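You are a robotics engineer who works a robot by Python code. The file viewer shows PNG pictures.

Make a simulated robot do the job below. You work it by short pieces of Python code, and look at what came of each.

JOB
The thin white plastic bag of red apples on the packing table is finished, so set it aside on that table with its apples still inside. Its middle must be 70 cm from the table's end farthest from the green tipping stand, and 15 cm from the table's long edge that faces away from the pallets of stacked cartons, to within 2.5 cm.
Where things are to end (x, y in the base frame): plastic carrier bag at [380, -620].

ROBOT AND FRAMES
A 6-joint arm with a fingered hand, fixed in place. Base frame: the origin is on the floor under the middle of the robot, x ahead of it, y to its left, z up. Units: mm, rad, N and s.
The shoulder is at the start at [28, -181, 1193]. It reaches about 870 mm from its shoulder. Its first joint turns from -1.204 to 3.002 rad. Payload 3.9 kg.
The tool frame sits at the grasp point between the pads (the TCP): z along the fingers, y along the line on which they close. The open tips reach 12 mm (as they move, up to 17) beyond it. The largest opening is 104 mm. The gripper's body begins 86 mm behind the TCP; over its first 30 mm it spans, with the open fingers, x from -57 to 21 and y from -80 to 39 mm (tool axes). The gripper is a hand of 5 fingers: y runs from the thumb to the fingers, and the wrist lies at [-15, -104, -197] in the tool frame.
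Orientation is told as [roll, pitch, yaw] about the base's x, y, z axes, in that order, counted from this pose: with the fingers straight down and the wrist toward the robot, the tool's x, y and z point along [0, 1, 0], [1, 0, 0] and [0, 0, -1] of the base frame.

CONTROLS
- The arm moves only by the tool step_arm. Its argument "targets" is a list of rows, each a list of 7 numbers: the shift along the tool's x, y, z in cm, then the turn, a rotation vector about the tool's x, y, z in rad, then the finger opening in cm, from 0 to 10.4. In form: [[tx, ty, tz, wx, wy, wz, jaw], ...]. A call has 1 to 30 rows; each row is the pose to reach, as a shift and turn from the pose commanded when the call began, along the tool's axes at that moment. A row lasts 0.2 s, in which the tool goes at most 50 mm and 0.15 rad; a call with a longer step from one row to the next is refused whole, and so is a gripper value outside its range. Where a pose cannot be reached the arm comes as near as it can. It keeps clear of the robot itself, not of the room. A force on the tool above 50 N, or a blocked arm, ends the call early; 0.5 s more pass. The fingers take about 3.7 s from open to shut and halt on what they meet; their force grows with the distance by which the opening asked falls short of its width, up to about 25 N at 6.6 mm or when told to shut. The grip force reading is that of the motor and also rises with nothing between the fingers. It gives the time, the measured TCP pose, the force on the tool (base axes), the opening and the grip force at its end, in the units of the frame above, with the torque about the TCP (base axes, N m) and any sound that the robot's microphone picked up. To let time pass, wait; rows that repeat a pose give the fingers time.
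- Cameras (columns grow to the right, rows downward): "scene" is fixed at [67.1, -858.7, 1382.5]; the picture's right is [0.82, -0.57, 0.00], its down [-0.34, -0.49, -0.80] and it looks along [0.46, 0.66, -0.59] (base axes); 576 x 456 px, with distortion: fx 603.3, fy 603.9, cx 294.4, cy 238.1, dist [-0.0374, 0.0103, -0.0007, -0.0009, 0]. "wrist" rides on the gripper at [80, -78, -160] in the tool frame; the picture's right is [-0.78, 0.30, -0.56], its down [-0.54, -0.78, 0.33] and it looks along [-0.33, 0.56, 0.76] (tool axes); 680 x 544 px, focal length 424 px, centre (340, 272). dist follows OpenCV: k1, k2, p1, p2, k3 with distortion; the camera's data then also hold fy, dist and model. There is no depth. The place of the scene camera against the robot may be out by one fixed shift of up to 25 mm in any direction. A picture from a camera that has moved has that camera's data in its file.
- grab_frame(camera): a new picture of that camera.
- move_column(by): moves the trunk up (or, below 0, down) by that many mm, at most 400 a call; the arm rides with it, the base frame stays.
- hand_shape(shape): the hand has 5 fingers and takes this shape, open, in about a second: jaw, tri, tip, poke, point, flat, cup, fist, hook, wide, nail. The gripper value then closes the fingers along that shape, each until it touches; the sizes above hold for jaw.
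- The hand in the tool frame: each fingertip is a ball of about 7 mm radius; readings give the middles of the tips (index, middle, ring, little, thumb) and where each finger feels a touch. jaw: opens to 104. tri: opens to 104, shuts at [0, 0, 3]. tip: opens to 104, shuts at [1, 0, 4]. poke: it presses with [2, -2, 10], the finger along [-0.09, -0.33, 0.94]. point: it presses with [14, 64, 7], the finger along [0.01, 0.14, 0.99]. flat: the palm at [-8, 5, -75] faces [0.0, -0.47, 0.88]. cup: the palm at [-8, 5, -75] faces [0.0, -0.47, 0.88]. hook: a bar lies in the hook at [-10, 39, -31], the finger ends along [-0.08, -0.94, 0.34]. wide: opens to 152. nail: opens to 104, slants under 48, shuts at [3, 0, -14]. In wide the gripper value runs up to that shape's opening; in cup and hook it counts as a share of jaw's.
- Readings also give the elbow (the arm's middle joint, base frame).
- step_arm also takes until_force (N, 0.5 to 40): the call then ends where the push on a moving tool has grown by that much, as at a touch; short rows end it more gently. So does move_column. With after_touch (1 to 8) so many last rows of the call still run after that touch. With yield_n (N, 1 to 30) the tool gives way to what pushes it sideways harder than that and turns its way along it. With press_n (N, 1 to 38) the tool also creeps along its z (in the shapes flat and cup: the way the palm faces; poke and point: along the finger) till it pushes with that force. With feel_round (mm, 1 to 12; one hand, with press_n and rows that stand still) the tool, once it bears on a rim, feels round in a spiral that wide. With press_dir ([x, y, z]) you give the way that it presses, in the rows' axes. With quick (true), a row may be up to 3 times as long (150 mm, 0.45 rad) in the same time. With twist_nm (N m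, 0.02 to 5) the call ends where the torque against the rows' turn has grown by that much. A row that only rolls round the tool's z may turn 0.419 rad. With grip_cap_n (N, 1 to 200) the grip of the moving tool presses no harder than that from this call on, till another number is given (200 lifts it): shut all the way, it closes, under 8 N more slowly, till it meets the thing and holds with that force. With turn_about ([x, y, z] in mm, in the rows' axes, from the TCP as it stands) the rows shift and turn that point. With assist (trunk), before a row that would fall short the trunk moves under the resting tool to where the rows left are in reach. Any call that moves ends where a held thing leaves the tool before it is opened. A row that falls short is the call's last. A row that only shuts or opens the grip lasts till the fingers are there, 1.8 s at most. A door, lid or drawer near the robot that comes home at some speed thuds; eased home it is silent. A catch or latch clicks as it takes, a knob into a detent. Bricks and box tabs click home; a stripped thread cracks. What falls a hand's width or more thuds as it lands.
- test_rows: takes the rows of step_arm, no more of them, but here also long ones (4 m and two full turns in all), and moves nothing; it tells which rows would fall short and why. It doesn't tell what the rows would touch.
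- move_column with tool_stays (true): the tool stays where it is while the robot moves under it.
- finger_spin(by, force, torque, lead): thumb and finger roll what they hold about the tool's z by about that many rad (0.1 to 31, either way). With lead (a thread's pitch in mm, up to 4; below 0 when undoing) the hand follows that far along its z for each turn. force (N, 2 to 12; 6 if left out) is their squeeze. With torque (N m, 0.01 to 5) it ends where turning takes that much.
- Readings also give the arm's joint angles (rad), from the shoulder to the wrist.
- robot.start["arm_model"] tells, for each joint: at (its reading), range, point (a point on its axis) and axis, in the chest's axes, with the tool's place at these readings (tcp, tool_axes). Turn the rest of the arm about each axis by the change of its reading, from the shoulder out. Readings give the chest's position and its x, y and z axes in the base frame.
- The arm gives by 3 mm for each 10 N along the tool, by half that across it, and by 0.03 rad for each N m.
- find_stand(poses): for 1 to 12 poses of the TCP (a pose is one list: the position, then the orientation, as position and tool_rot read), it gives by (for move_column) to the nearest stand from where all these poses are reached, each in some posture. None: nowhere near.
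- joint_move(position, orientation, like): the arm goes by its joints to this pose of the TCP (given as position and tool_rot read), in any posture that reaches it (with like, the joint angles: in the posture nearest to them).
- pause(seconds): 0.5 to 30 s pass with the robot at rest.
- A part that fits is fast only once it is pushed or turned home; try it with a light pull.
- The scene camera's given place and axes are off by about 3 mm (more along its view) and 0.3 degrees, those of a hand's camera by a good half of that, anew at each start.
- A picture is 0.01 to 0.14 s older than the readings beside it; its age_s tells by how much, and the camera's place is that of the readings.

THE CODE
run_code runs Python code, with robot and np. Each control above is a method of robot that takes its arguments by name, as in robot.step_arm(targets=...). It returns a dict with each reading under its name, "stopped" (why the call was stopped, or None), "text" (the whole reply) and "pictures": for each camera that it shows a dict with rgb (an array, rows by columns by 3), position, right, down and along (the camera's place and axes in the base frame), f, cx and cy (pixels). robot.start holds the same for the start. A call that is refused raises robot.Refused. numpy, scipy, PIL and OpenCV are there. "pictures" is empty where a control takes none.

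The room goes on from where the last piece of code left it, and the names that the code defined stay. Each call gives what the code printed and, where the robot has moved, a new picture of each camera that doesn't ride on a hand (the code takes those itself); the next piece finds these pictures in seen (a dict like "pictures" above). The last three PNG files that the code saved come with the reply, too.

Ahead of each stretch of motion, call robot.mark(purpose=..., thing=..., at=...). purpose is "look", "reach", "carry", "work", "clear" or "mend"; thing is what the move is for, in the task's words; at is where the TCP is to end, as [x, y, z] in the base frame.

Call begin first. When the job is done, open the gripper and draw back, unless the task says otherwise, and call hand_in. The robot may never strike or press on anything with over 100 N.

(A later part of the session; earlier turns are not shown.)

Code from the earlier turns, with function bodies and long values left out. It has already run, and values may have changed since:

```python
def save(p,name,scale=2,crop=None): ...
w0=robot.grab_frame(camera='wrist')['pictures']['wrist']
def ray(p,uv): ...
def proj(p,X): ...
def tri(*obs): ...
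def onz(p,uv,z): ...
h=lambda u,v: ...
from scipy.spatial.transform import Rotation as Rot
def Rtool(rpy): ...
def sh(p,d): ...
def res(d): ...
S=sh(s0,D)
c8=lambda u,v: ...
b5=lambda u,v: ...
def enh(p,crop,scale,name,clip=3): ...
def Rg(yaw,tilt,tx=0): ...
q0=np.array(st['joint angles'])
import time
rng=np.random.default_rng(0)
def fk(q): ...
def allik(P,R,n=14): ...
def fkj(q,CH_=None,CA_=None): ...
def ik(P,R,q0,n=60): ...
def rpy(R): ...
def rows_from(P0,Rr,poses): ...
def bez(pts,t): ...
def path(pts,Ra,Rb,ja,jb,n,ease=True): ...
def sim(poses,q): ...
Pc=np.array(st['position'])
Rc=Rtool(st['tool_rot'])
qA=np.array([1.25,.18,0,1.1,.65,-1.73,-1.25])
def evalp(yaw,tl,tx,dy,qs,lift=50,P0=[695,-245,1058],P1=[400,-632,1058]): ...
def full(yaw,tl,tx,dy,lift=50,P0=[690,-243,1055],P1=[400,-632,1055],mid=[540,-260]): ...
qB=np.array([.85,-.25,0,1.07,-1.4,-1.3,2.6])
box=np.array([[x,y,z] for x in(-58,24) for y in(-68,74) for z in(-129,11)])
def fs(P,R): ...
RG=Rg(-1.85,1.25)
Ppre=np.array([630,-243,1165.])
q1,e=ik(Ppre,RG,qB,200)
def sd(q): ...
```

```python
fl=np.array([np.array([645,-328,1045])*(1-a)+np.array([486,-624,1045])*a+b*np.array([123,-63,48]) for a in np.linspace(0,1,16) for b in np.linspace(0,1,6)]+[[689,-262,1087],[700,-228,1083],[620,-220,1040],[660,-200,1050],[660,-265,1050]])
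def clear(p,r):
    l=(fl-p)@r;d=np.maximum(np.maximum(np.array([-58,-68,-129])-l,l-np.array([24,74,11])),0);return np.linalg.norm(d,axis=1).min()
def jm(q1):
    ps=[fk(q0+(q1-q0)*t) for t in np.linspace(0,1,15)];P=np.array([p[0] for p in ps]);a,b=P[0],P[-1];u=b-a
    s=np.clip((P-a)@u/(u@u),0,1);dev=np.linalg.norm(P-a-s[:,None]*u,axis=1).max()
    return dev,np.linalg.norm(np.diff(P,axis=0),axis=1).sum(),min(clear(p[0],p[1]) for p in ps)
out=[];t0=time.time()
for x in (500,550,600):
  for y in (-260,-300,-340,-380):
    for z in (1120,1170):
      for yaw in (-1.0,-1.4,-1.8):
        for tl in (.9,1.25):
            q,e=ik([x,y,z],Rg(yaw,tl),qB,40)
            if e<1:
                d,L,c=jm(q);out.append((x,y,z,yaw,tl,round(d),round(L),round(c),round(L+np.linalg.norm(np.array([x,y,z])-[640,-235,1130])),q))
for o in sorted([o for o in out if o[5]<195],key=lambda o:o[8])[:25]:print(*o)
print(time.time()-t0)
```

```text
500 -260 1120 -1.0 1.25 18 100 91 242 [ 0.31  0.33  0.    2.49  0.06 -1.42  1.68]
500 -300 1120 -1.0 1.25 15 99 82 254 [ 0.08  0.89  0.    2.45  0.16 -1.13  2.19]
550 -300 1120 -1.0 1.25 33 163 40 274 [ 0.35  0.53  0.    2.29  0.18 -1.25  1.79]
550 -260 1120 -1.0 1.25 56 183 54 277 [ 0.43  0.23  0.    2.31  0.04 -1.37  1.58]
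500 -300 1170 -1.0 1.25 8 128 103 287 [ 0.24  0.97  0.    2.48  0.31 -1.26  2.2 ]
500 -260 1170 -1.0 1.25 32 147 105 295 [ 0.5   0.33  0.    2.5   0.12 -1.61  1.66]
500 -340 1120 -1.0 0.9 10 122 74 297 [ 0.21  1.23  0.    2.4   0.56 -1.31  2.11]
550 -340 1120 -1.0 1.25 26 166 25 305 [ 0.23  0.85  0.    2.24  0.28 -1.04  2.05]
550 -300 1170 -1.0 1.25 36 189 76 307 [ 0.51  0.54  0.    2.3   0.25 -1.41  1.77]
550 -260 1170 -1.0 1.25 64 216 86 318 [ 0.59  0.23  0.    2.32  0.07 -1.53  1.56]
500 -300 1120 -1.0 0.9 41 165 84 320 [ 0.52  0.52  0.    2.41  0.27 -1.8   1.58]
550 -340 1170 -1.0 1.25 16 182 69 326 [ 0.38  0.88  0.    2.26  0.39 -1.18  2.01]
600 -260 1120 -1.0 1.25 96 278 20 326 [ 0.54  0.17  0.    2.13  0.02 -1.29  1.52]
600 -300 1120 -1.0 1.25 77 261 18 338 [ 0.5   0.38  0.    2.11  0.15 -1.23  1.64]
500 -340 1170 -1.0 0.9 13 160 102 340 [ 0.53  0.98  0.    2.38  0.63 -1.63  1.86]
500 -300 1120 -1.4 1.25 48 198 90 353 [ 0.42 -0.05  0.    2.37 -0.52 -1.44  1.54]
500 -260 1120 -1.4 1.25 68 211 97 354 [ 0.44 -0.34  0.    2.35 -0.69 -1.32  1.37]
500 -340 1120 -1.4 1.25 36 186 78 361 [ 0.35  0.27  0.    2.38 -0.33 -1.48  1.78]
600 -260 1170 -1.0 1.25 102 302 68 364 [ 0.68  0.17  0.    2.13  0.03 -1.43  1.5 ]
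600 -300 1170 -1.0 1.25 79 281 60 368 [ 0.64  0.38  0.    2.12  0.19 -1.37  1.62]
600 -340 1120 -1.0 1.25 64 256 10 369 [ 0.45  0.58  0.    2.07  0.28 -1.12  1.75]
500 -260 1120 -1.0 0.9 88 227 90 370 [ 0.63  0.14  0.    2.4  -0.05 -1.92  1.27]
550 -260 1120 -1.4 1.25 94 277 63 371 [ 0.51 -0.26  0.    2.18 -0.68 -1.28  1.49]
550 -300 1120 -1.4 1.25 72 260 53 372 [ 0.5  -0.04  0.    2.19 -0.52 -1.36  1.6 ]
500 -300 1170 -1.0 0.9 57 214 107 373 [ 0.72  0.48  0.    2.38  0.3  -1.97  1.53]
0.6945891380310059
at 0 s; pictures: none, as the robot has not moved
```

```python
P1=np.array([550,-285,1155.]);R1=Rg(-1.35,1.25)
q1,e=ik(P1,R1,qB,200);print(q1,e,jm(q1))
def show(r):
    print({k:r[k] for k in r if k not in('text','pictures','chest axes','arm_model')})
robot.mark(purpose='reach',thing='plastic carrier bag (its handles)',at=[690,-243,1058])
r=robot.joint_move(position=P1.tolist(),orientation=rpy(R1).tolist(),like=q1.tolist());show(r)
w1=robot.grab_frame(camera='wrist')['pictures']['wrist'];save(w1,'w.png')
```

```text
[ 0.61 -0.07  0.    2.22 -0.49 -1.46  1.5 ] 0.19935677116773562 (np.float64(77.7589865684958), np.float64(271.2175232675661), np.float64(80.07368090093439))
{'stopped': None, 'time': 6.5, 'position': [550.4, -284.0, 1154.9], 'tool_rot': [1.254, 0.004, -1.355], 'ft_force': [-0.5, 0.3, 0.2], 'wrist_torque': [0.0, 0.0, -0.02], 'gripper_width': 103.8, 'finger_force': 0.1, 'shape': 'jaw', 'fingertips': [[7.0, 57.9, 2.5], [-10.9, 58.5, 4.9], [-28.4, 58.7, 0.1], [-43.1, 57.3, -18.8], [-0.8, -59.0, 2.2]], 'joint angles': [-0.398, 2.489, 0.0, 2.377, 0.251, -1.23, -2.391], 'elbow': [172.8, -383.2, 1413.9], 'trunk travel left (down, up)': [-299.0, 158.0], 'chest position': [-10.8, -3.9, 1195.1]}
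at 7 s; pictures: scene, w.png
```

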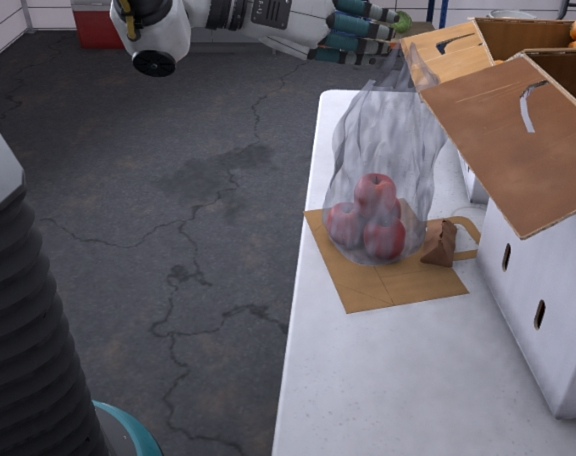

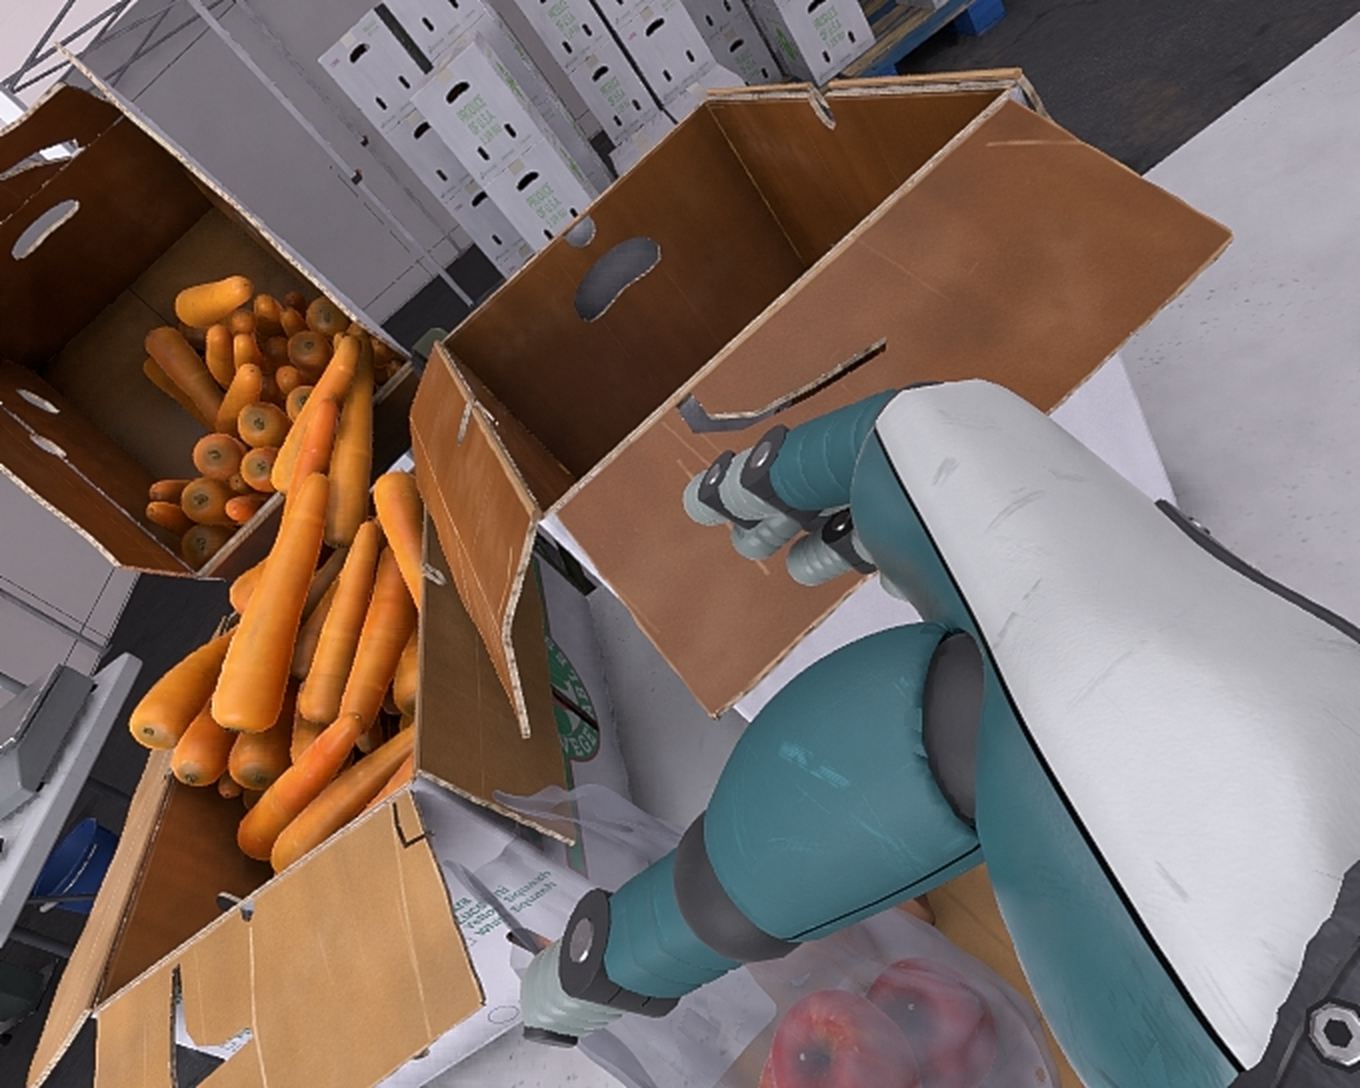

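```python
print(r['text'])
qc=np.array(r['joint angles']);Pc=np.array(r['position']);Rc=Rtool(r['tool_rot'])
print(fk(qc)[0],sd(qc))
for q in allik(P1,R1,150): print(q,round(sd(q)),np.linalg.norm(q-q1).round(2),np.round(jm(q)),fk(q)[2][3:].round().tolist())
print(P1+R1@[80,-78,-160])
print('h1',tri((S,c8(580,178)),(w0,b5(888,308)),(w1,h(497,795))))
print('h2',tri((S,c8(487,130)),(w0,b5(712,120)),(w1,h(428,835))))
print('flap',tri((S,h(1045,478)),(w1,h(1232,234))),tri((S,h(839,184)),(w0,h(932,364)),(w1,h(716,716))))
enh(w1,(190,370,400,544),6,'a.png')
for yaw in (-1.3,-1.6,-1.85):
    for tl in (.6,1.0,1.4): print(yaw,tl,ik([680,-243,1058],Rg(yaw,tl),qc,200))
```

```text
time: 6.5
position: [550.4, -284.0, 1154.9]
tool_rot: [1.254, 0.004, -1.355]
ft_force: [-0.5, 0.3, 0.2]
wrist_torque: [0.0, 0.0, -0.02]
gripper_width: 103.8
finger_force: 0.1
shape: jaw
fingertips: [[7.0, 57.9, 2.5], [-10.9, 58.5, 4.9], [-28.4, 58.7, 0.1], [-43.1, 57.3, -18.8], [-0.8, -59.0, 2.2]]
joint angles: [-0.398, 2.489, 0.0, 2.377, 0.251, -1.23, -2.391]
elbow: [172.8, -383.2, 1413.9]
trunk travel left (down, up): [-299.0, 158.0]
chest position: [-10.8, -3.9, 1195.1]
chest axes: [[0.9977, 0.0002, -0.0683], [0.0, 1.0, 0.003], [0.0683, -0.003, 0.9977]]
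[ 548.84 -281.89 1158.44] 63.39059266052703
[ 0.61 -0.07 -0.    2.22 -0.49 -1.46  1.5 ] -74 0.0 [ 78. 271.  80.] [[223.0, -158.0, 926.0], [287.0, -160.0, 1005.0], [340.0, -225.0, 1203.0], [388.0, -248.0, 1189.0]]
[-0.41  2.47  0.    2.37  0.24 -1.23 -2.4 ] 64 4.83 [ 79. 243.  78.] [[173.0, -388.0, 1410.0], [235.0, -358.0, 1336.0], [340.0, -225.0, 1203.0], [388.0, -248.0, 1189.0]]
[ 409.38 -236.62 1281.37]
h1 (array([ 688.3, -261.6, 1086. ]), [array([-0.9,  0.5, -1. ]), array([-0.3,  0. , -0.8]), array([ 1.2, -0.5,  1.8])])
h2 (array([ 700.2, -230.7, 1086.2]), [array([ 2.3, -1.7,  1.1]), array([ 0.7, -5. ,  3.4]), array([-2.9,  6.8, -4.5])])
flap (array([ 516. , -605.9, 1020.7]), [array([-0.5,  0.2, -0.5]), array([ 0.5, -0.2,  0.5])]) (array([ 644.3, -327.7, 1044.4]), [array([-1. ,  0.5, -0.9]), array([-0.1,  0.3, -0.4]), array([ 1.1, -0.8,  1.3])])
-1.3 0.6 (array([-0.71,  2.57,  0.  ,  1.88,  1.13, -0.53, -2.87]), np.float64(223.65843652282172))
-1.3 1.0 (array([-0.78,  2.57,  0.  ,  1.92,  0.47, -0.83, -2.24]), np.float64(168.1647615790271))
-1.3 1.4 (array([-0.94,  2.57,  0.  ,  1.9 ,  0.21, -1.24, -1.84]), np.float64(171.0113061527526))
-1.6 0.6 (array([-0.76,  2.57,  0.  ,  1.91,  1.77, -0.53, -2.82]), np.float64(349.7441250839689))
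-1.6 1.0 (array([-0.82,  2.57,  0.  ,  2.06,  1.09, -0.84, -1.97]), np.float64(348.4259831477096))
-1.6 1.4 (array([-0.92,  2.57,  0.  ,  1.6 ,  2.46, -0.03, -2.69]), np.float64(483.48238489298876))
-1.85 0.6 (array([-0.85,  2.57,  0.  ,  1.72,  2.7 , -0.75, -3.  ]), np.float64(480.46670106477643))
-1.85 1.0 (array([-0.87,  2.57,  0.  ,  1.85,  2.84, -0.62, -2.53]), np.float64(584.6666672962501))
-1.85 1.4 (array([-1.01,  2.57,  0.  ,  1.83,  2.86, -0.84, -2.01]), np.float64(700.0594144708223))
at 7 s; pictures: a.png
```

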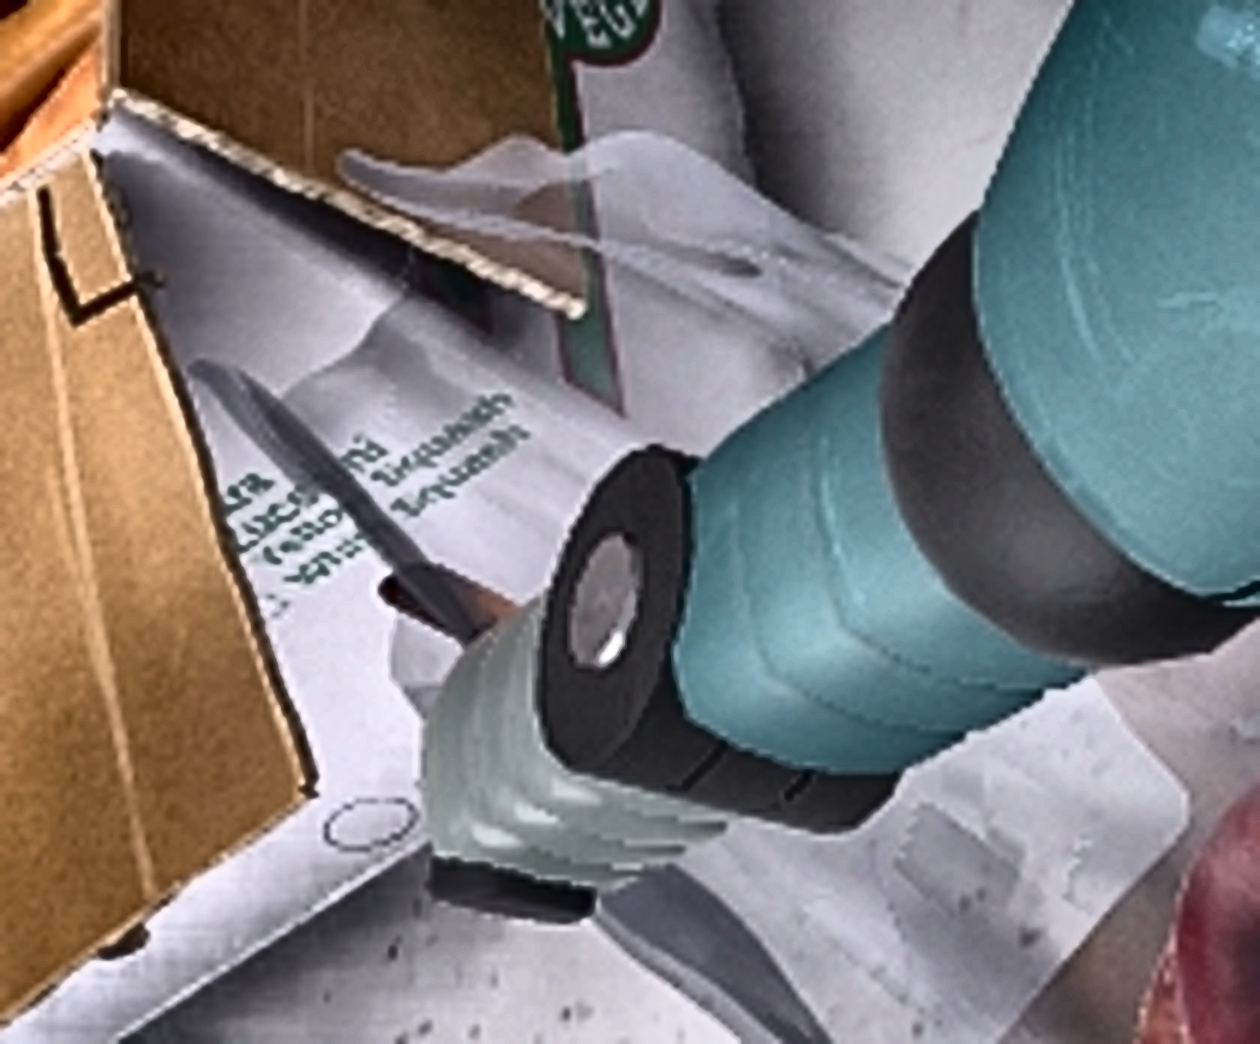

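```python
def tr(P,R):
    t=robot.test_rows(targets=rows_from(Pc,Rc,[(P,R,10.4)]))['text'].split('\n')[0]
    return t.split('rad;')[-1][:75]
t0=time.time()
for P,yaw,tl in [([550,-240,1155],-1.35,1.25),([580,-250,1155],-1.35,1.25),([560,-270,1155],-1.6,1.25),([550,-200,1155],-1.0,1.25),([600,-200,1100],-1.0,1.25),([620,-240,1155],-1.6,1.25),([690,-243,1058],-1.8,1.25),([690,-243,1058],0,0),([640,-228,1140],1.22,-.5)]:
    R=Rg(yaw,tl);print(P,yaw,tl,fs(P,R),tr(P,R));print('    ',*allik(P,R,60))
print(time.time()-t0)
```

```text
[550, -240, 1155] -1.35 1.25 by: -100.0  the last pose is in reach with the trunk moved by -100.0 mm; with assist t
     [ 0.62 -0.33 -0.    2.19 -0.68 -1.36  1.38]
[580, -250, 1155] -1.35 1.25 by: 0.0  another posture of the arm reaches the last pose; with assist the robot lo
     [ 0.66 -0.23  0.    2.09 -0.62 -1.35  1.47]
[560, -270, 1155] -1.6 1.25 by: 0.0  another posture of the arm reaches the last pose; with assist the robot lo
     [ 0.64  0.18  0.    2.32  2.61  1.7  -1.5 ] [ 0.65 -0.32  0.    2.03 -0.95 -1.31  1.61]
[550, -200, 1155] -1.0 1.25 by: 0.0 every row is in reach
     [ 0.61 -0.18  0.    2.3  -0.23 -1.51  1.28] [ 0.61  0.62 -0.    2.28 -2.8   1.46 -1.34] [-0.41  2.5   0.    2.34 -0.06 -1.01 -2.33]
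[600, -200, 1100] -1.0 1.25 by: 0.0  another posture of the arm reaches the last pose; with assist the robot lo
     [ 0.52 -0.14 -0.    2.11 -0.2  -1.24  1.36]
[620, -240, 1155] -1.6 1.25 by: 0.0  another posture of the arm reaches the last pose; with assist the robot lo
     [ 0.74 -0.34 -0.    1.78 -1.02 -1.23  1.77] [ 0.72 -0.02 -0.    2.1   2.45  1.52 -1.53]
[690, -243, 1058] -1.8 1.25 by: 0.0  another posture of the arm reaches the last pose; with assist the robot lo
     [ 0.73 -0.14 -0.    1.67  2.1   1.29 -1.15] [ 0.76 -0.26 -0.    1.26 -1.29 -1.16  2.37]
[690, -243, 1058] 0 0 by: 0.0  another posture of the arm reaches the last pose; with assist the robot lo
     [ 1.19  0.03  0.    1.17  0.03 -1.65 -0.01]
[640, -228, 1140] 1.22 -0.5 by: 0.0  another posture of the arm reaches the last pose; with assist the robot lo
     [ 1.22  0.38 -0.    1.23 -2.34  1.76  1.86] [ 1.19  0.17  0.    1.53  0.65 -1.94 -1.05]
9.787022352218628
at 7 s; pictures: scene
```

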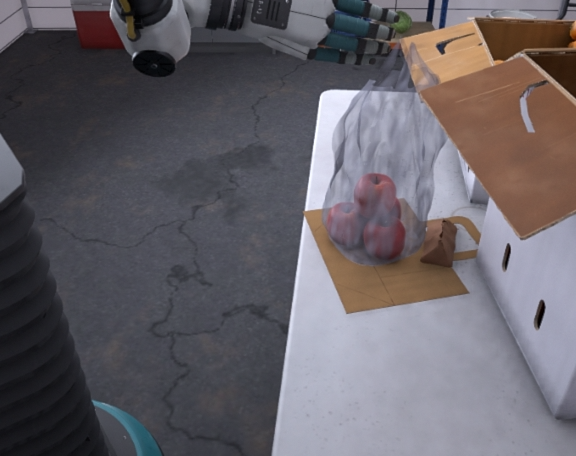

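```python
qB2=np.array([.73,-.14,0,1.67,2.1,1.29,-1.15]);qA2=np.array([1.22,.38,0,1.23,-2.34,1.76,1.86])
def P1of(dy,P0=np.array([682,-242,1055.]),mid=np.array([668,-243,1055.])):
    return np.array([380,-620,1055])+Rot.from_rotvec([0,0,dy]).apply(P0-mid)
for nm,yaws,qs,tls,dys in [('B2',(-1.6,-1.8),qB2,[1.0,1.2,1.4,1.6],(-.3,-.5,-.7,-.9,-1.1)),('A',(1.2,1.4),qA,[-.3,-.5,-.8,-1.1],(-.9,-1.2,-1.5,-1.8)),('B',(-1.7,),qB,[1.0,1.2,1.4],(-.7,-.9,-1.1))]:
  for yaw in yaws:
    for tl in tls:
        for dy in dys:
            r_=evalp(yaw,tl,0,dy,qs,50,[682,-242,1055],P1of(dy))
            if r_: print(nm,yaw,tl,dy,*r_)
fl=np.array([np.array([645,-328,1045])*(1-a)+np.array([516,-606,1021])*a+b*np.array([123,-63,55]) for a in np.linspace(0,1,16) for b in np.linspace(0,1,6)]+[[689,-262,1087],[700,-228,1083],[620,-220,1040],[660,-200,1050],[660,-265,1050]])
q0=qc.copy()
for nm,P,R,qs in [('B',[580,-250,1155],Rg(-1.35,1.25),qB),('B2',[620,-240,1155],Rg(-1.7,1.25),qB2),('A',[650,-230,1150],Rg(1.22,-.5),qA)]:
    q,e=ik(P,R,qs,200);print(nm,q,e,jm(q))
    for t in np.linspace(0,1,9):
        p,r_,pts=fk(q0+(q-q0)*t);print('  ',p.round(),r_[:,2],'elbow',pts[3].round(),'wrist',pts[6].round(),round(sd(q0+(q-q0)*t)))
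```

```text
B2 -1.6 1.6 -0.9 0.0 38 [ 0.52 -0.04  0.    1.78  2.17  0.88 -0.87] [ 0.04  1.19  0.    1.96  2.71  1.93 -0.11]
B2 -1.8 1.6 -0.7 0.02 39 [ 0.59 -0.18  0.    1.66  1.83  0.99 -0.73] [ 0.05  1.18  0.    1.96  2.69  1.93 -0.13]
A 1.2 -0.8 -1.8 0.03 17 [ 0.91  0.15  0.    1.62  0.51 -1.53 -1.3 ] [ 0.27  1.16  0.    1.86  0.21 -1.8   0.3 ]
A 1.2 -1.1 -1.8 0.19 54 [ 0.74  0.13  0.    1.78  0.44 -1.28 -1.46] [ 0.39  0.85  0.    1.75 -0.35 -1.76 -0.1 ]
B -1.7 1.2 -0.9 0.04 56 [ 0.72 -0.26  0.    1.38 -1.16 -1.13  2.18] [ 0.28  0.79  0.    1.75 -0.54 -1.92  2.65]
B -1.7 1.2 -1.1 0.0 81 [ 0.72 -0.26  0.    1.38 -1.16 -1.13  2.18] [ 0.46  0.67  0.    1.55 -0.74 -1.98  2.61]
B -1.7 1.4 -0.9 0.09 62 [ 0.64 -0.23  0.    1.37 -1.31 -0.96  2.46] [ 0.21  0.76  0.    1.71 -0.71 -1.81  2.82]
B -1.7 1.4 -1.1 0.09 71 [ 0.64 -0.23  0.    1.37 -1.31 -0.96  2.46] [ 0.39  0.65  0.    1.52 -0.88 -1.88  2.78]
B [ 0.65 -0.23  0.    2.09 -0.62 -1.35  1.47] 0.029845404753455956 (np.float64(245.95770921015318), np.float64(652.141275145707), np.float64(71.85858544916258))
   [ 549. -282. 1158.] [ 0.93  0.21 -0.31] elbow [ 172. -383. 1415.] wrist [ 386. -245. 1192.] 63
   [ 538. -356. 1224.] [0.98 0.05 0.21] elbow [ 115. -459. 1355.] wrist [ 378. -297. 1219.] 57
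   [ 506. -433. 1249.] [ 0.78 -0.34  0.52] elbow [  73. -503. 1264.] wrist [ 365. -342. 1227.] 41
   [ 475. -491. 1229.] [ 0.48 -0.75  0.44] elbow [  55. -511. 1158.] wrist [ 354. -372. 1217.] 20
   [ 463. -512. 1179.] [ 0.29 -0.96  0.04] elbow [  66. -481. 1054.] wrist [ 352. -384. 1195.] -6
   [ 478. -488. 1127.] [ 0.31 -0.85 -0.43] elbow [ 102. -416.  970.] wrist [ 362. -373. 1172.] -35
   [ 513. -427. 1100.] [ 0.52 -0.5  -0.7 ] elbow [ 151. -325.  920.] wrist [ 381. -338. 1158.] -63
   [ 553. -343. 1110.] [ 0.77 -0.08 -0.64] elbow [ 200. -217.  911.] wrist [ 403. -283. 1162.] -80
   [ 580. -250. 1155.] [ 0.93  0.21 -0.32] elbow [ 231. -105.  942.] wrist [ 418. -213. 1189.] -81
B2 [ 0.73 -0.12  0.    2.07  2.27  1.49 -1.51] 0.003942947945827522 (np.float64(170.78766075744073), np.float64(567.4446161001164), np.float64(56.740591574472276))
   [ 549. -282. 1158.] [ 0.93  0.21 -0.31] elbow [ 172. -383. 1415.] wrist [ 386. -245. 1192.] 63
   [ 542. -325. 1131.] [ 0.94  0.26 -0.22] elbow [ 115. -456. 1359.] wrist [ 389. -301. 1199.] 61
   [ 542. -311. 1131.] [0.95 0.31 0.03] elbow [  73. -501. 1273.] wrist [ 387. -337. 1196.] 34
   [ 546. -289. 1182.] [0.91 0.21 0.35] elbow [  57. -512. 1172.] wrist [ 389. -355. 1191.] 1
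   [ 540. -303. 1256.] [ 0.82 -0.07  0.57] elbow [  70. -488. 1072.] wrist [ 397. -361. 1184.] -1
   [ 529. -357. 1298.] [ 0.73 -0.41  0.54] elbow [ 108. -432.  990.] wrist [ 413. -353. 1173.] 28
   [ 538. -402. 1272.] [ 0.74 -0.62  0.27] elbow [ 162. -350.  940.] wrist [ 439. -321. 1161.] 53
   [ 578. -374. 1204.] [ 0.85 -0.52 -0.08] elbow [ 215. -249.  927.] wrist [ 468. -252. 1160.] 72
   [ 620. -240. 1155.] [ 0.94 -0.12 -0.32] elbow [ 253. -142.  953.] wrist [ 480. -150. 1189.] 77
A [ 1.24  0.16  0.    1.46  0.63 -1.92 -1.07] 0.005032230288153293 (np.float64(389.6197133968892), np.float64(1037.7464364712873), np.float64(4.490862898124146))
   [ 549. -282. 1158.] [ 0.93  0.21 -0.31] elbow [ 172. -383. 1415.] wrist [ 386. -245. 1192.] 63
   [ 543. -403. 1264.] [ 0.99 -0.06  0.1 ] elbow [ 107. -450. 1373.] wrist [ 394. -322. 1257.] 61
   [ 498. -523. 1308.] [ 0.85 -0.4   0.36] elbow [  64. -494. 1301.] wrist [ 381. -401. 1293.] 50
   [ 454. -613. 1285.] [ 0.6  -0.72  0.35] elbow [  55. -512. 1213.] wrist [ 368. -467. 1294.] 28
   [ 443. -653. 1216.] [ 0.4  -0.91  0.12] elbow [  84. -503. 1128.] wrist [ 374. -507. 1270.] -2
   [ 478. -629. 1138.] [ 0.32 -0.92 -0.23] elbow [ 143. -466. 1066.] wrist [ 406. -511. 1238.] -34
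   [ 545. -541. 1090.] [ 0.36 -0.75 -0.55] elbow [ 218. -406. 1038.] wrist [ 463. -474. 1222.] -61
   [ 615. -401. 1094.] [ 0.43 -0.47 -0.77] elbow [ 290. -326. 1049.] wrist [ 525. -393. 1238.] -81
   [ 650. -230. 1150.] [ 0.45 -0.16 -0.88] elbow [ 341. -235. 1094.] wrist [ 569. -276. 1292.] -94
at 7 s; pictures: none, as the robot has not moved
```

```python
out=[];t0=time.time()
for x in (540,570,600,630):
  for y in (-270,-300,-330,-360):
    for z in (1130,1170,1210):
      for yaw in (-1.2,-1.45,-1.7,-1.95):
        for tl in (1.1,1.35,1.6):
            q,e=ik([x,y,z],Rg(yaw,tl),qB,40)
            if e<1 and q[1]>-.27:
                d,L,c=jm(q)
                if d<192 and c>45: out.append((x,y,z,yaw,tl,round(d),round(L),round(c),round(L+np.linalg.norm(np.array([x,y,z])-[640,-235,1130])),q))
print(len(out),time.time()-t0)
for o in sorted(out,key=lambda o:o[8])[:30]:
    P=o[:3];R=Rg(o[3],o[4]);print(*o,[round(ik(P,R,s,100)[1]) for s in (qc,qB2,np.array([.61,.62,0,2.28,-2.8,1.46,-1.34]))])
```

```text
70 1.825972557067871
540 -360 1170 -1.2 1.6 90 332 79 497 [ 0.2   0.71  0.    2.22 -0.17 -0.92  2.4 ] [0, 94, 50]
540 -330 1130 -1.2 1.6 119 366 47 504 [ 0.18  0.45  0.    2.22 -0.27 -0.87  2.22] [0, 67, 80]
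540 -330 1170 -1.2 1.6 125 376 81 520 [ 0.29  0.47  0.    2.27 -0.19 -1.    2.15] [0, 104, 46]
540 -300 1130 -1.2 1.6 149 403 55 522 [ 0.23  0.24  0.    2.25 -0.3  -0.91  2.01] [0, 67, 83]
540 -360 1210 -1.2 1.6 103 349 90 528 [ 0.32  0.73  0.    2.26 -0.07 -1.04  2.33] [0, 134, 13]
540 -360 1130 -1.2 1.35 113 374 47 534 [ 0.23  0.71  0.    2.26  0.   -1.13  2.15] [0, 169, 0]
570 -360 1170 -1.2 1.6 125 390 67 538 [ 0.33  0.56  0.    2.13 -0.14 -0.91  2.21] [0, 110, 35]
540 -300 1170 -1.2 1.6 157 415 85 541 [ 0.35  0.24  0.    2.29 -0.24 -1.05  1.94] [0, 104, 52]
540 -270 1130 -1.2 1.6 173 438 64 544 [ 0.27  0.03  0.    2.27 -0.34 -0.91  1.83] [0, 60, 92]
570 -330 1170 -1.2 1.6 154 425 71 550 [ 0.38  0.38  0.    2.17 -0.18 -0.97  2.05] [0, 110, 41]
540 -360 1130 -1.45 1.6 121 393 49 553 [ 0.26  0.3   0.    2.15 -0.56 -0.98  2.24] [0, 30, 123]
540 -330 1210 -1.2 1.6 137 397 90 556 [ 0.41  0.48  0.    2.29 -0.11 -1.14  2.08] [0, 145, 12]
540 -360 1170 -1.2 1.35 119 391 81 556 [ 0.35  0.73  0.    2.29  0.09 -1.25  2.1 ] [14, 210, 0]
540 -330 1130 -1.45 1.6 145 420 57 558 [ 0.29  0.12  0.    2.16 -0.62 -0.96  2.1 ] [0, 12, 140]
540 -330 1130 -1.2 1.35 148 423 54 561 [ 0.32  0.46  0.    2.29 -0.07 -1.23  1.93] [0, 175, 0]
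570 -300 1170 -1.2 1.6 182 460 73 563 [ 0.42  0.2   0.    2.19 -0.24 -1.01  1.91] [0, 102, 53]
540 -270 1170 -1.2 1.6 177 451 89 564 [ 0.39  0.02  0.    2.31 -0.31 -1.06  1.76] [0, 94, 66]
540 -300 1130 -1.45 1.6 169 447 67 566 [ 0.31 -0.06  0.    2.17 -0.7  -0.91  1.99] [0, 0, 161]
540 -360 1170 -1.45 1.6 123 401 84 566 [ 0.37  0.3   0.    2.19 -0.48 -1.09  2.13] [0, 63, 95]
570 -360 1210 -1.2 1.6 134 408 90 572 [ 0.44  0.57  0.    2.16 -0.06 -1.03  2.15] [0, 147, 4]
540 -330 1170 -1.45 1.6 149 429 88 573 [ 0.4   0.11  0.    2.2  -0.56 -1.07  1.98] [0, 42, 115]
540 -270 1130 -1.45 1.6 186 473 75 579 [ 0.32 -0.23  0.    2.16 -0.79 -0.85  1.9 ] [51, 0, 182]
570 -270 1170 -1.2 1.6 191 493 75 581 [ 0.45  0.02  0.    2.2  -0.32 -1.01  1.77] [0, 88, 69]
540 -300 1170 -1.45 1.6 174 456 90 582 [ 0.43 -0.07  0.    2.21 -0.65 -1.03  1.87] [0, 14, 139]
540 -300 1210 -1.2 1.6 170 438 90 582 [ 0.48  0.24  0.    2.32 -0.19 -1.19  1.88] [0, 142, 22]
540 -300 1130 -1.2 1.35 180 465 64 585 [ 0.38  0.23  0.    2.31 -0.17 -1.29  1.74] [0, 168, 3]
600 -360 1170 -1.2 1.6 158 449 56 586 [ 0.43  0.46  0.    2.03 -0.13 -0.88  2.1 ] [0, 118, 28]
540 -330 1170 -1.2 1.35 157 444 85 588 [ 0.45  0.47  0.    2.31 -0.02 -1.36  1.88] [0, 217, 0]
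570 -330 1210 -1.2 1.6 165 445 90 588 [ 0.5   0.39  0.    2.19 -0.12 -1.1   1.99] [0, 144, 13]
600 -330 1170 -1.2 1.6 184 479 60 590 [ 0.46  0.32  0.    2.06 -0.19 -0.93  1.99] [0, 111, 40]
at 7 s; pictures: none, as the robot has not moved
```

```python
t0=time.time()
for o in sorted(out,key=lambda o:o[8]):
    P=o[:3];R=Rg(o[3],o[4]);es=[round(ik(P,R,s,60)[1]) for s in (qc,qB2,np.array([.61,.62,0,2.28,-2.8,1.46,-1.34]))]
    if es[0]>8: print(*o,es)
print(time.time()-t0)
for q in [[.61,-.12,0,2.22,-.55,-1.46,1.5],[.61,-.2,0,2.22,-.55,-1.46,1.5],[.7,-.1,0,1.9,-.5,-1.5,1.5],[.7,-.1,0,1.7,-.5,-1.9,2.3],[.7,-.1,0,1.7,-.5,-1.9,2.7],[.7,-.1,0,1.7,-1,-1.7,2.3],[.7,-.1,0,1.7,0,-1.3,0],[.7,-.1,0,1.7,0,-1.3,-1.2],[.7,-.3,0,1.6,-.3,-1.3,2.2],[.6,-.27,0,1.6,-.3,-1.3,2.2],[.5,-.2,0,1.7,-.3,-1.3,2.2],[.4,0,0,1.9,-.3,-1.3,2.2]]:
    P,R,_=fk(np.array(q));print(q,P.round(),len(allik(P,R,30)),fs(P,R))
print(time.time()-t0)
```

```text
540 -360 1170 -1.2 1.35 119 391 81 556 [ 0.35  0.73  0.    2.29  0.09 -1.25  2.1 ] [14, 210, 0]
540 -270 1130 -1.45 1.6 186 473 75 579 [ 0.32 -0.23  0.    2.16 -0.79 -0.85  1.9 ] [51, 0, 182]
540 -270 1170 -1.45 1.6 190 482 90 595 [ 0.43 -0.25  0.    2.2  -0.75 -0.96  1.77] [41, 0, 166]
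540 -360 1210 -1.2 1.35 134 422 90 601 [ 0.5   0.72  0.    2.29  0.16 -1.38  2.03] [34, 254, 0]
540 -330 1130 -1.7 1.6 176 492 70 630 [ 0.37 -0.07  0.    2.03 -1.03 -0.98  2.21] [62, 0, 234]
540 -360 1130 -1.2 1.1 161 473 57 633 [ 0.44  0.62  0.    2.26  0.14 -1.5   1.83] [45, 287, 0]
540 -330 1170 -1.7 1.6 175 495 90 639 [ 0.47 -0.09  0.    2.07 -0.98 -1.06  2.07] [53, 0, 219]
540 -360 1170 -1.2 1.1 171 503 89 668 [ 0.59  0.61  0.    2.26  0.18 -1.62  1.77] [64, 330, 0]
540 -330 1210 -1.7 1.6 180 510 90 670 [ 0.59 -0.1   0.    2.08 -0.94 -1.13  1.95] [49, 0, 207]
570 -360 1170 -1.7 1.6 183 530 73 678 [ 0.52  0.05  0.    1.95 -0.89 -1.07  2.17] [18, 0, 205]
570 -360 1210 -1.7 1.6 186 543 90 707 [ 0.63  0.04  0.    1.97 -0.85 -1.14  2.06] [16, 0, 192]
540 -360 1210 -1.2 1.1 186 546 90 725 [ 0.74  0.57  0.    2.23  0.2  -1.74  1.7 ] [73, 382, 0]
540 -360 1170 -1.95 1.6 190 570 83 735 [ 0.54 -0.06  0.    1.9  -1.23 -1.17  2.28] [185, 0, 295]
540 -360 1210 -1.95 1.6 190 579 90 758 [ 0.64 -0.07  0.    1.91 -1.2  -1.21  2.16] [179, 0, 286]
1.4573876857757568
[0.61, -0.12, 0, 2.22, -0.55, -1.46, 1.5] [ 545. -282. 1154.] 2 by: 0.0
[0.61, -0.2, 0, 2.22, -0.55, -1.46, 1.5] [ 549. -258. 1148.] 1 by: 0.0
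[0.7, -0.1, 0, 1.9, -0.5, -1.5, 1.5] [ 615. -266. 1087.] 1 by: 0.0
[0.7, -0.1, 0, 1.7, -0.5, -1.9, 2.3] [ 585. -277.  972.] 1 by: 0.0
[0.7, -0.1, 0, 1.7, -0.5, -1.9, 2.7] [ 584. -291.  978.] 1 by: 0.0
[0.7, -0.1, 0, 1.7, -1, -1.7, 2.3] [ 560. -353. 1061.] 2 by: 0.0
[0.7, -0.1, 0, 1.7, 0, -1.3, 0] [ 660. -174.  987.] 1 by: 0.0
[0.7, -0.1, 0, 1.7, 0, -1.3, -1.2] [ 667. -217.  991.] 2 by: 0.0
[0.7, -0.3, 0, 1.6, -0.3, -1.3, 2.2] [ 692. -121. 1014.] 1 by: -200.0
[0.6, -0.27, 0, 1.6, -0.3, -1.3, 2.2] [ 672. -137.  948.] 1 by: -200.0
[0.5, -0.2, 0, 1.7, -0.3, -1.3, 2.2] [ 644. -183.  927.] 1 by: 0.0
[0.4, 0, 0, 1.9, -0.3, -1.3, 2.2] [ 605. -282.  965.] 1 by: 0.0
6.197030305862427
at 7 s; pictures: scene
```

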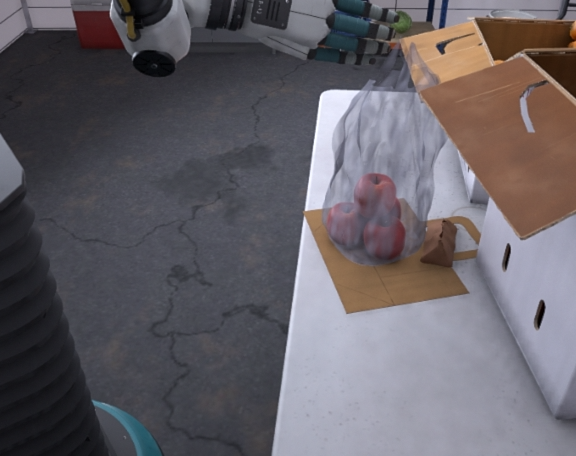

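```python
t0=time.time()
for a in (.5,.65,.8,.95,1.1):
    row=[]
    for b in (-.2,-.24,-.28,-.32,-.36):
        P,R,_=fk(np.array([a,b,0,1.7,-.1,-1.4,1.8]));row.append(fs(P,R))
    print(a,row,len(allik(P,R,30)))
print(time.time()-t0)
```

```text
0.5 ['by: 0.0', 'by: 0.0', 'by: 0.0', 'by: 0.0', 'by: 0.0'] 1
0.65 ['by: 0.0', 'by: 0.0', 'by: 0.0', 'by: 0.0', 'by: 0.0'] 1
0.8 ['by: 0.0', 'by: 0.0', 'by: 0.0', 'by: 0.0', 'by: 0.0'] 1
0.95 ['by: 0.0', 'by: 0.0', 'by: 0.0', 'by: 0.0', 'by: 0.0'] 1
1.1 ['by: 0.0', 'by: 0.0', 'by: 0.0', 'by: 0.0', 'by: 0.0'] 1
4.850377798080444
at 7 s; pictures: scene
```

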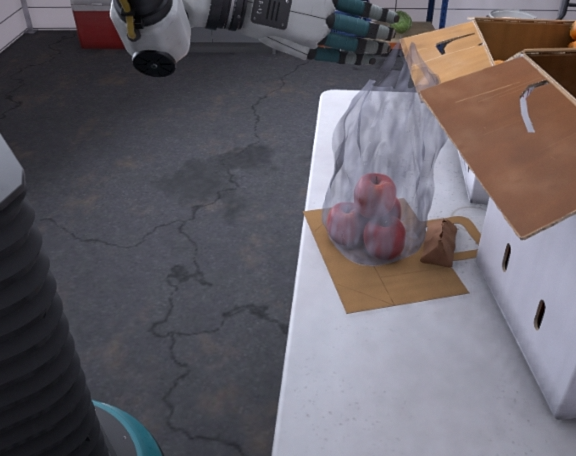

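```python
t0=time.time();cand=[]
others=(qc,qB2,np.array([.61,.62,0,2.28,-2.8,1.46,-1.34]),np.array([.5,.4,0,2.3,2.8,1.3,-1.]))
while time.time()-t0<25:
    q=rng.uniform([.3,-.3,0,2.0,-.8,-1.5,1.1],[.8,.3,0,2.45,.1,-.8,2.1])
    P,R,_=fk(q)
    if not(1120<P[2]<1220 and 490<P[0]<620 and -340<P[1]<-200):continue
    d,L,c=jm(q)
    if d>193 or c<50: continue
    es=[round(ik(P,R,s,40)[1]) for s in others]
    if min(es)>15: cand.append((round(L+np.linalg.norm(P-[640,-235,1130])),P.round(),rpy(R),q,round(d),round(c),es))
for c in sorted(cand,key=lambda c:c[0])[:15]: print(*c,fs(*fk(c[3])[:2]))
```

```text
489 [ 506. -263. 1205.] [ 1.31 -0.78 -1.07] [ 0.3   0.26  0.    2.42 -0.18 -0.85  1.14] 132 88 [28, 47, 101, 47] by: 0.0
494 [ 550. -306. 1177.] [ 1.11 -0.83 -1.07] [ 0.36  0.3   0.    2.24 -0.29 -0.84  1.11] 143 89 [30, 61, 92, 61] by: 0.0
499 [ 497. -299. 1208.] [ 1.29 -0.77 -1.3 ] [ 0.36  0.13  0.    2.4  -0.45 -0.95  1.11] 121 90 [43, 42, 112, 42] by: 0.0
516 [ 523. -299. 1200.] [ 1.17 -0.72 -1.12] [ 0.4   0.27  0.    2.36 -0.26 -1.04  1.14] 140 90 [48, 96, 66, 96] by: 0.0
516 [ 501. -299. 1163.] [ 1.11 -0.63 -1.14] [ 0.33  0.18  0.    2.43 -0.33 -1.13  1.13] 132 90 [54, 101, 67, 101] by: 0.0
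529 [ 506. -332. 1197.] [ 1.22 -0.73 -1.42] [ 0.39  0.15  0.    2.32 -0.61 -1.02  1.2 ] 113 90 [33, 25, 128, 25] by: 0.0
539 [ 544. -303. 1205.] [ 1.19 -0.68 -1.12] [ 0.47  0.28  0.    2.29 -0.22 -1.04  1.17] 156 90 [23, 110, 52, 110] by: 0.0
550 [ 535. -337. 1152.] [ 1.02 -0.64 -1.18] [ 0.38  0.28  0.    2.26 -0.38 -1.12  1.2 ] 139 90 [45, 96, 71, 96] by: 0.0
558 [ 496. -314. 1167.] [ 1.21 -0.39 -1.26] [ 0.39  0.2   0.    2.43 -0.35 -1.31  1.35] 135 90 [26, 146, 33, 146] by: 0.0
562 [ 493. -328. 1204.] [ 1.24 -0.47 -1.3 ] [ 0.45  0.29  0.    2.43 -0.34 -1.32  1.36] 121 90 [59, 149, 30, 149] by: 0.0
571 [ 550. -319. 1210.] [ 1.13 -0.7  -1.17] [ 0.53  0.24  0.    2.25 -0.31 -1.1   1.1 ] 159 90 [34, 109, 59, 109] by: 0.0
573 [ 529. -318. 1181.] [ 1.11 -0.54 -1.21] [ 0.48  0.19  0.    2.32 -0.34 -1.24  1.17] 155 90 [30, 128, 46, 128] by: 0.0
581 [ 540. -325. 1198.] [ 1.15 -0.55 -1.21] [ 0.52  0.26  0.    2.28 -0.29 -1.22  1.23] 155 90 [28, 134, 39, 134] by: 0.0
585 [ 496. -315. 1160.] [ 1.07 -0.45 -1.25] [ 0.45  0.11  0.    2.41 -0.42 -1.38  1.15] 148 90 [39, 152, 33, 152] by: 0.0
585 [ 519. -307. 1206.] [ 1.18 -0.55 -1.25] [ 0.54  0.1   0.    2.35 -0.4  -1.26  1.12] 158 90 [21, 121, 53, 121] by: 0.0
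at 7 s; pictures: scene
```

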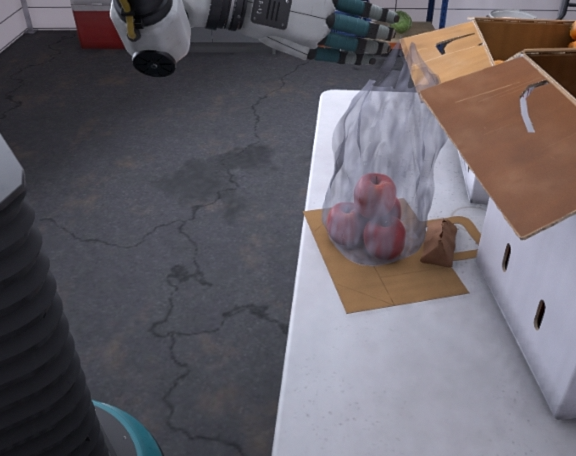

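```python
RG=Rg(-1.75,1.35)
ang=lambda c:Rot.from_matrix(fk(c[3])[1].T@RG).magnitude()
best=sorted(cand,key=lambda c:c[0]+400*ang(c))[:6]
for c in best:
    P,R,_=fk(c[3]);print(*c,round(ang(c),2),fs(P,R),tr(P,R)[:40],len(allik(P,R,120)),round(sd(c[3])))
```

```text
598 [ 490. -285. 1168.] [ 1.35 -0.12 -1.35] [ 0.46 -0.12  0.    2.44 -0.52 -1.35  1.4 ] 167 90 [16, 130, 50, 130] 0.42 by: 0.0  another posture of the arm reaches the  1 -59
626 [ 490. -274. 1208.] [ 1.43 -0.12 -1.37] [ 0.58 -0.22  0.    2.43 -0.58 -1.35  1.33] 180 90 [26, 117, 60, 117] 0.41 by: 0.0  another posture of the arm reaches the  1 -60
607 [ 492. -296. 1176.] [ 1.66  0.3  -1.53] [ 0.46 -0.28  0.    2.34 -0.78 -1.21  1.95] 161 90 [17, 20, 131, 20] 0.46 by: -100.0  the last pose is in reach with the trun 1 -70
610 [ 495. -258. 1149.] [ 1.34 -0.07 -1.3 ] [ 0.43 -0.25  0.    2.44 -0.52 -1.31  1.33] 186 90 [16, 121, 57, 121] 0.46 by: -100.0  the last pose is in reach with the trun 1 -60
639 [ 490. -276. 1192.] [ 1.33 -0.12 -1.36] [ 0.58 -0.2   0.    2.43 -0.58 -1.43  1.29] 186 90 [30, 135, 47, 135] 0.41 by: 0.0  another posture of the arm reaches the  1 -60
558 [ 496. -314. 1167.] [ 1.21 -0.39 -1.26] [ 0.39  0.2   0.    2.43 -0.35 -1.31  1.35] 135 90 [26, 146, 33, 146] 0.62 by: 0.0  another posture of the arm reaches the  1 -49
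at 7 s; pictures: scene
```

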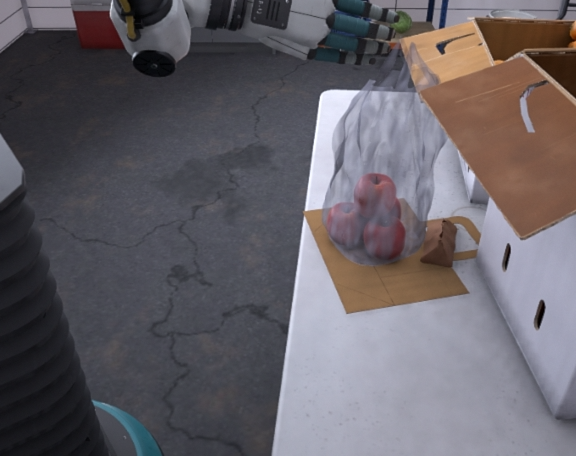

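```python
P2=np.array([515,-300,1168.]);R2=Rtool([1.3,-.25,-1.35]);q2,e=ik(P2,R2,qB,200)
ok=e<1 and jm(q2)[0]<190 and len(allik(P2,R2,120))==1 and 'another posture' in tr(P2,R2)
print(q2,jm(q2),ok)
if not ok: q2=best[0][3];P2,R2,_=fk(q2)
q2[2]=0
robot.mark(purpose='reach',thing='plastic carrier bag (its handles)',at=[690,-243,1058])
r=robot.joint_move(position=P2.tolist(),orientation=rpy(R2).tolist(),like=q2.tolist());show(r)
w2=robot.grab_frame(camera='wrist')['pictures']['wrist'];save(w2,'w.png')
```

```text
[ 0.47 -0.01  0.    2.35 -0.5  -1.27  1.38] (np.float64(167.33320694932758), np.float64(443.5056258874509), np.float64(90.29706524097375)) False
Traceback (most recent call last):
  File "code26", line 7, in <module>
    r=robot.joint_move(position=P2.tolist(),orientation=rpy(R2).tolist(),like=q2.tolist());show(r)
Refused: it found no way there; nothing moved
at 7 s; pictures: scene
```

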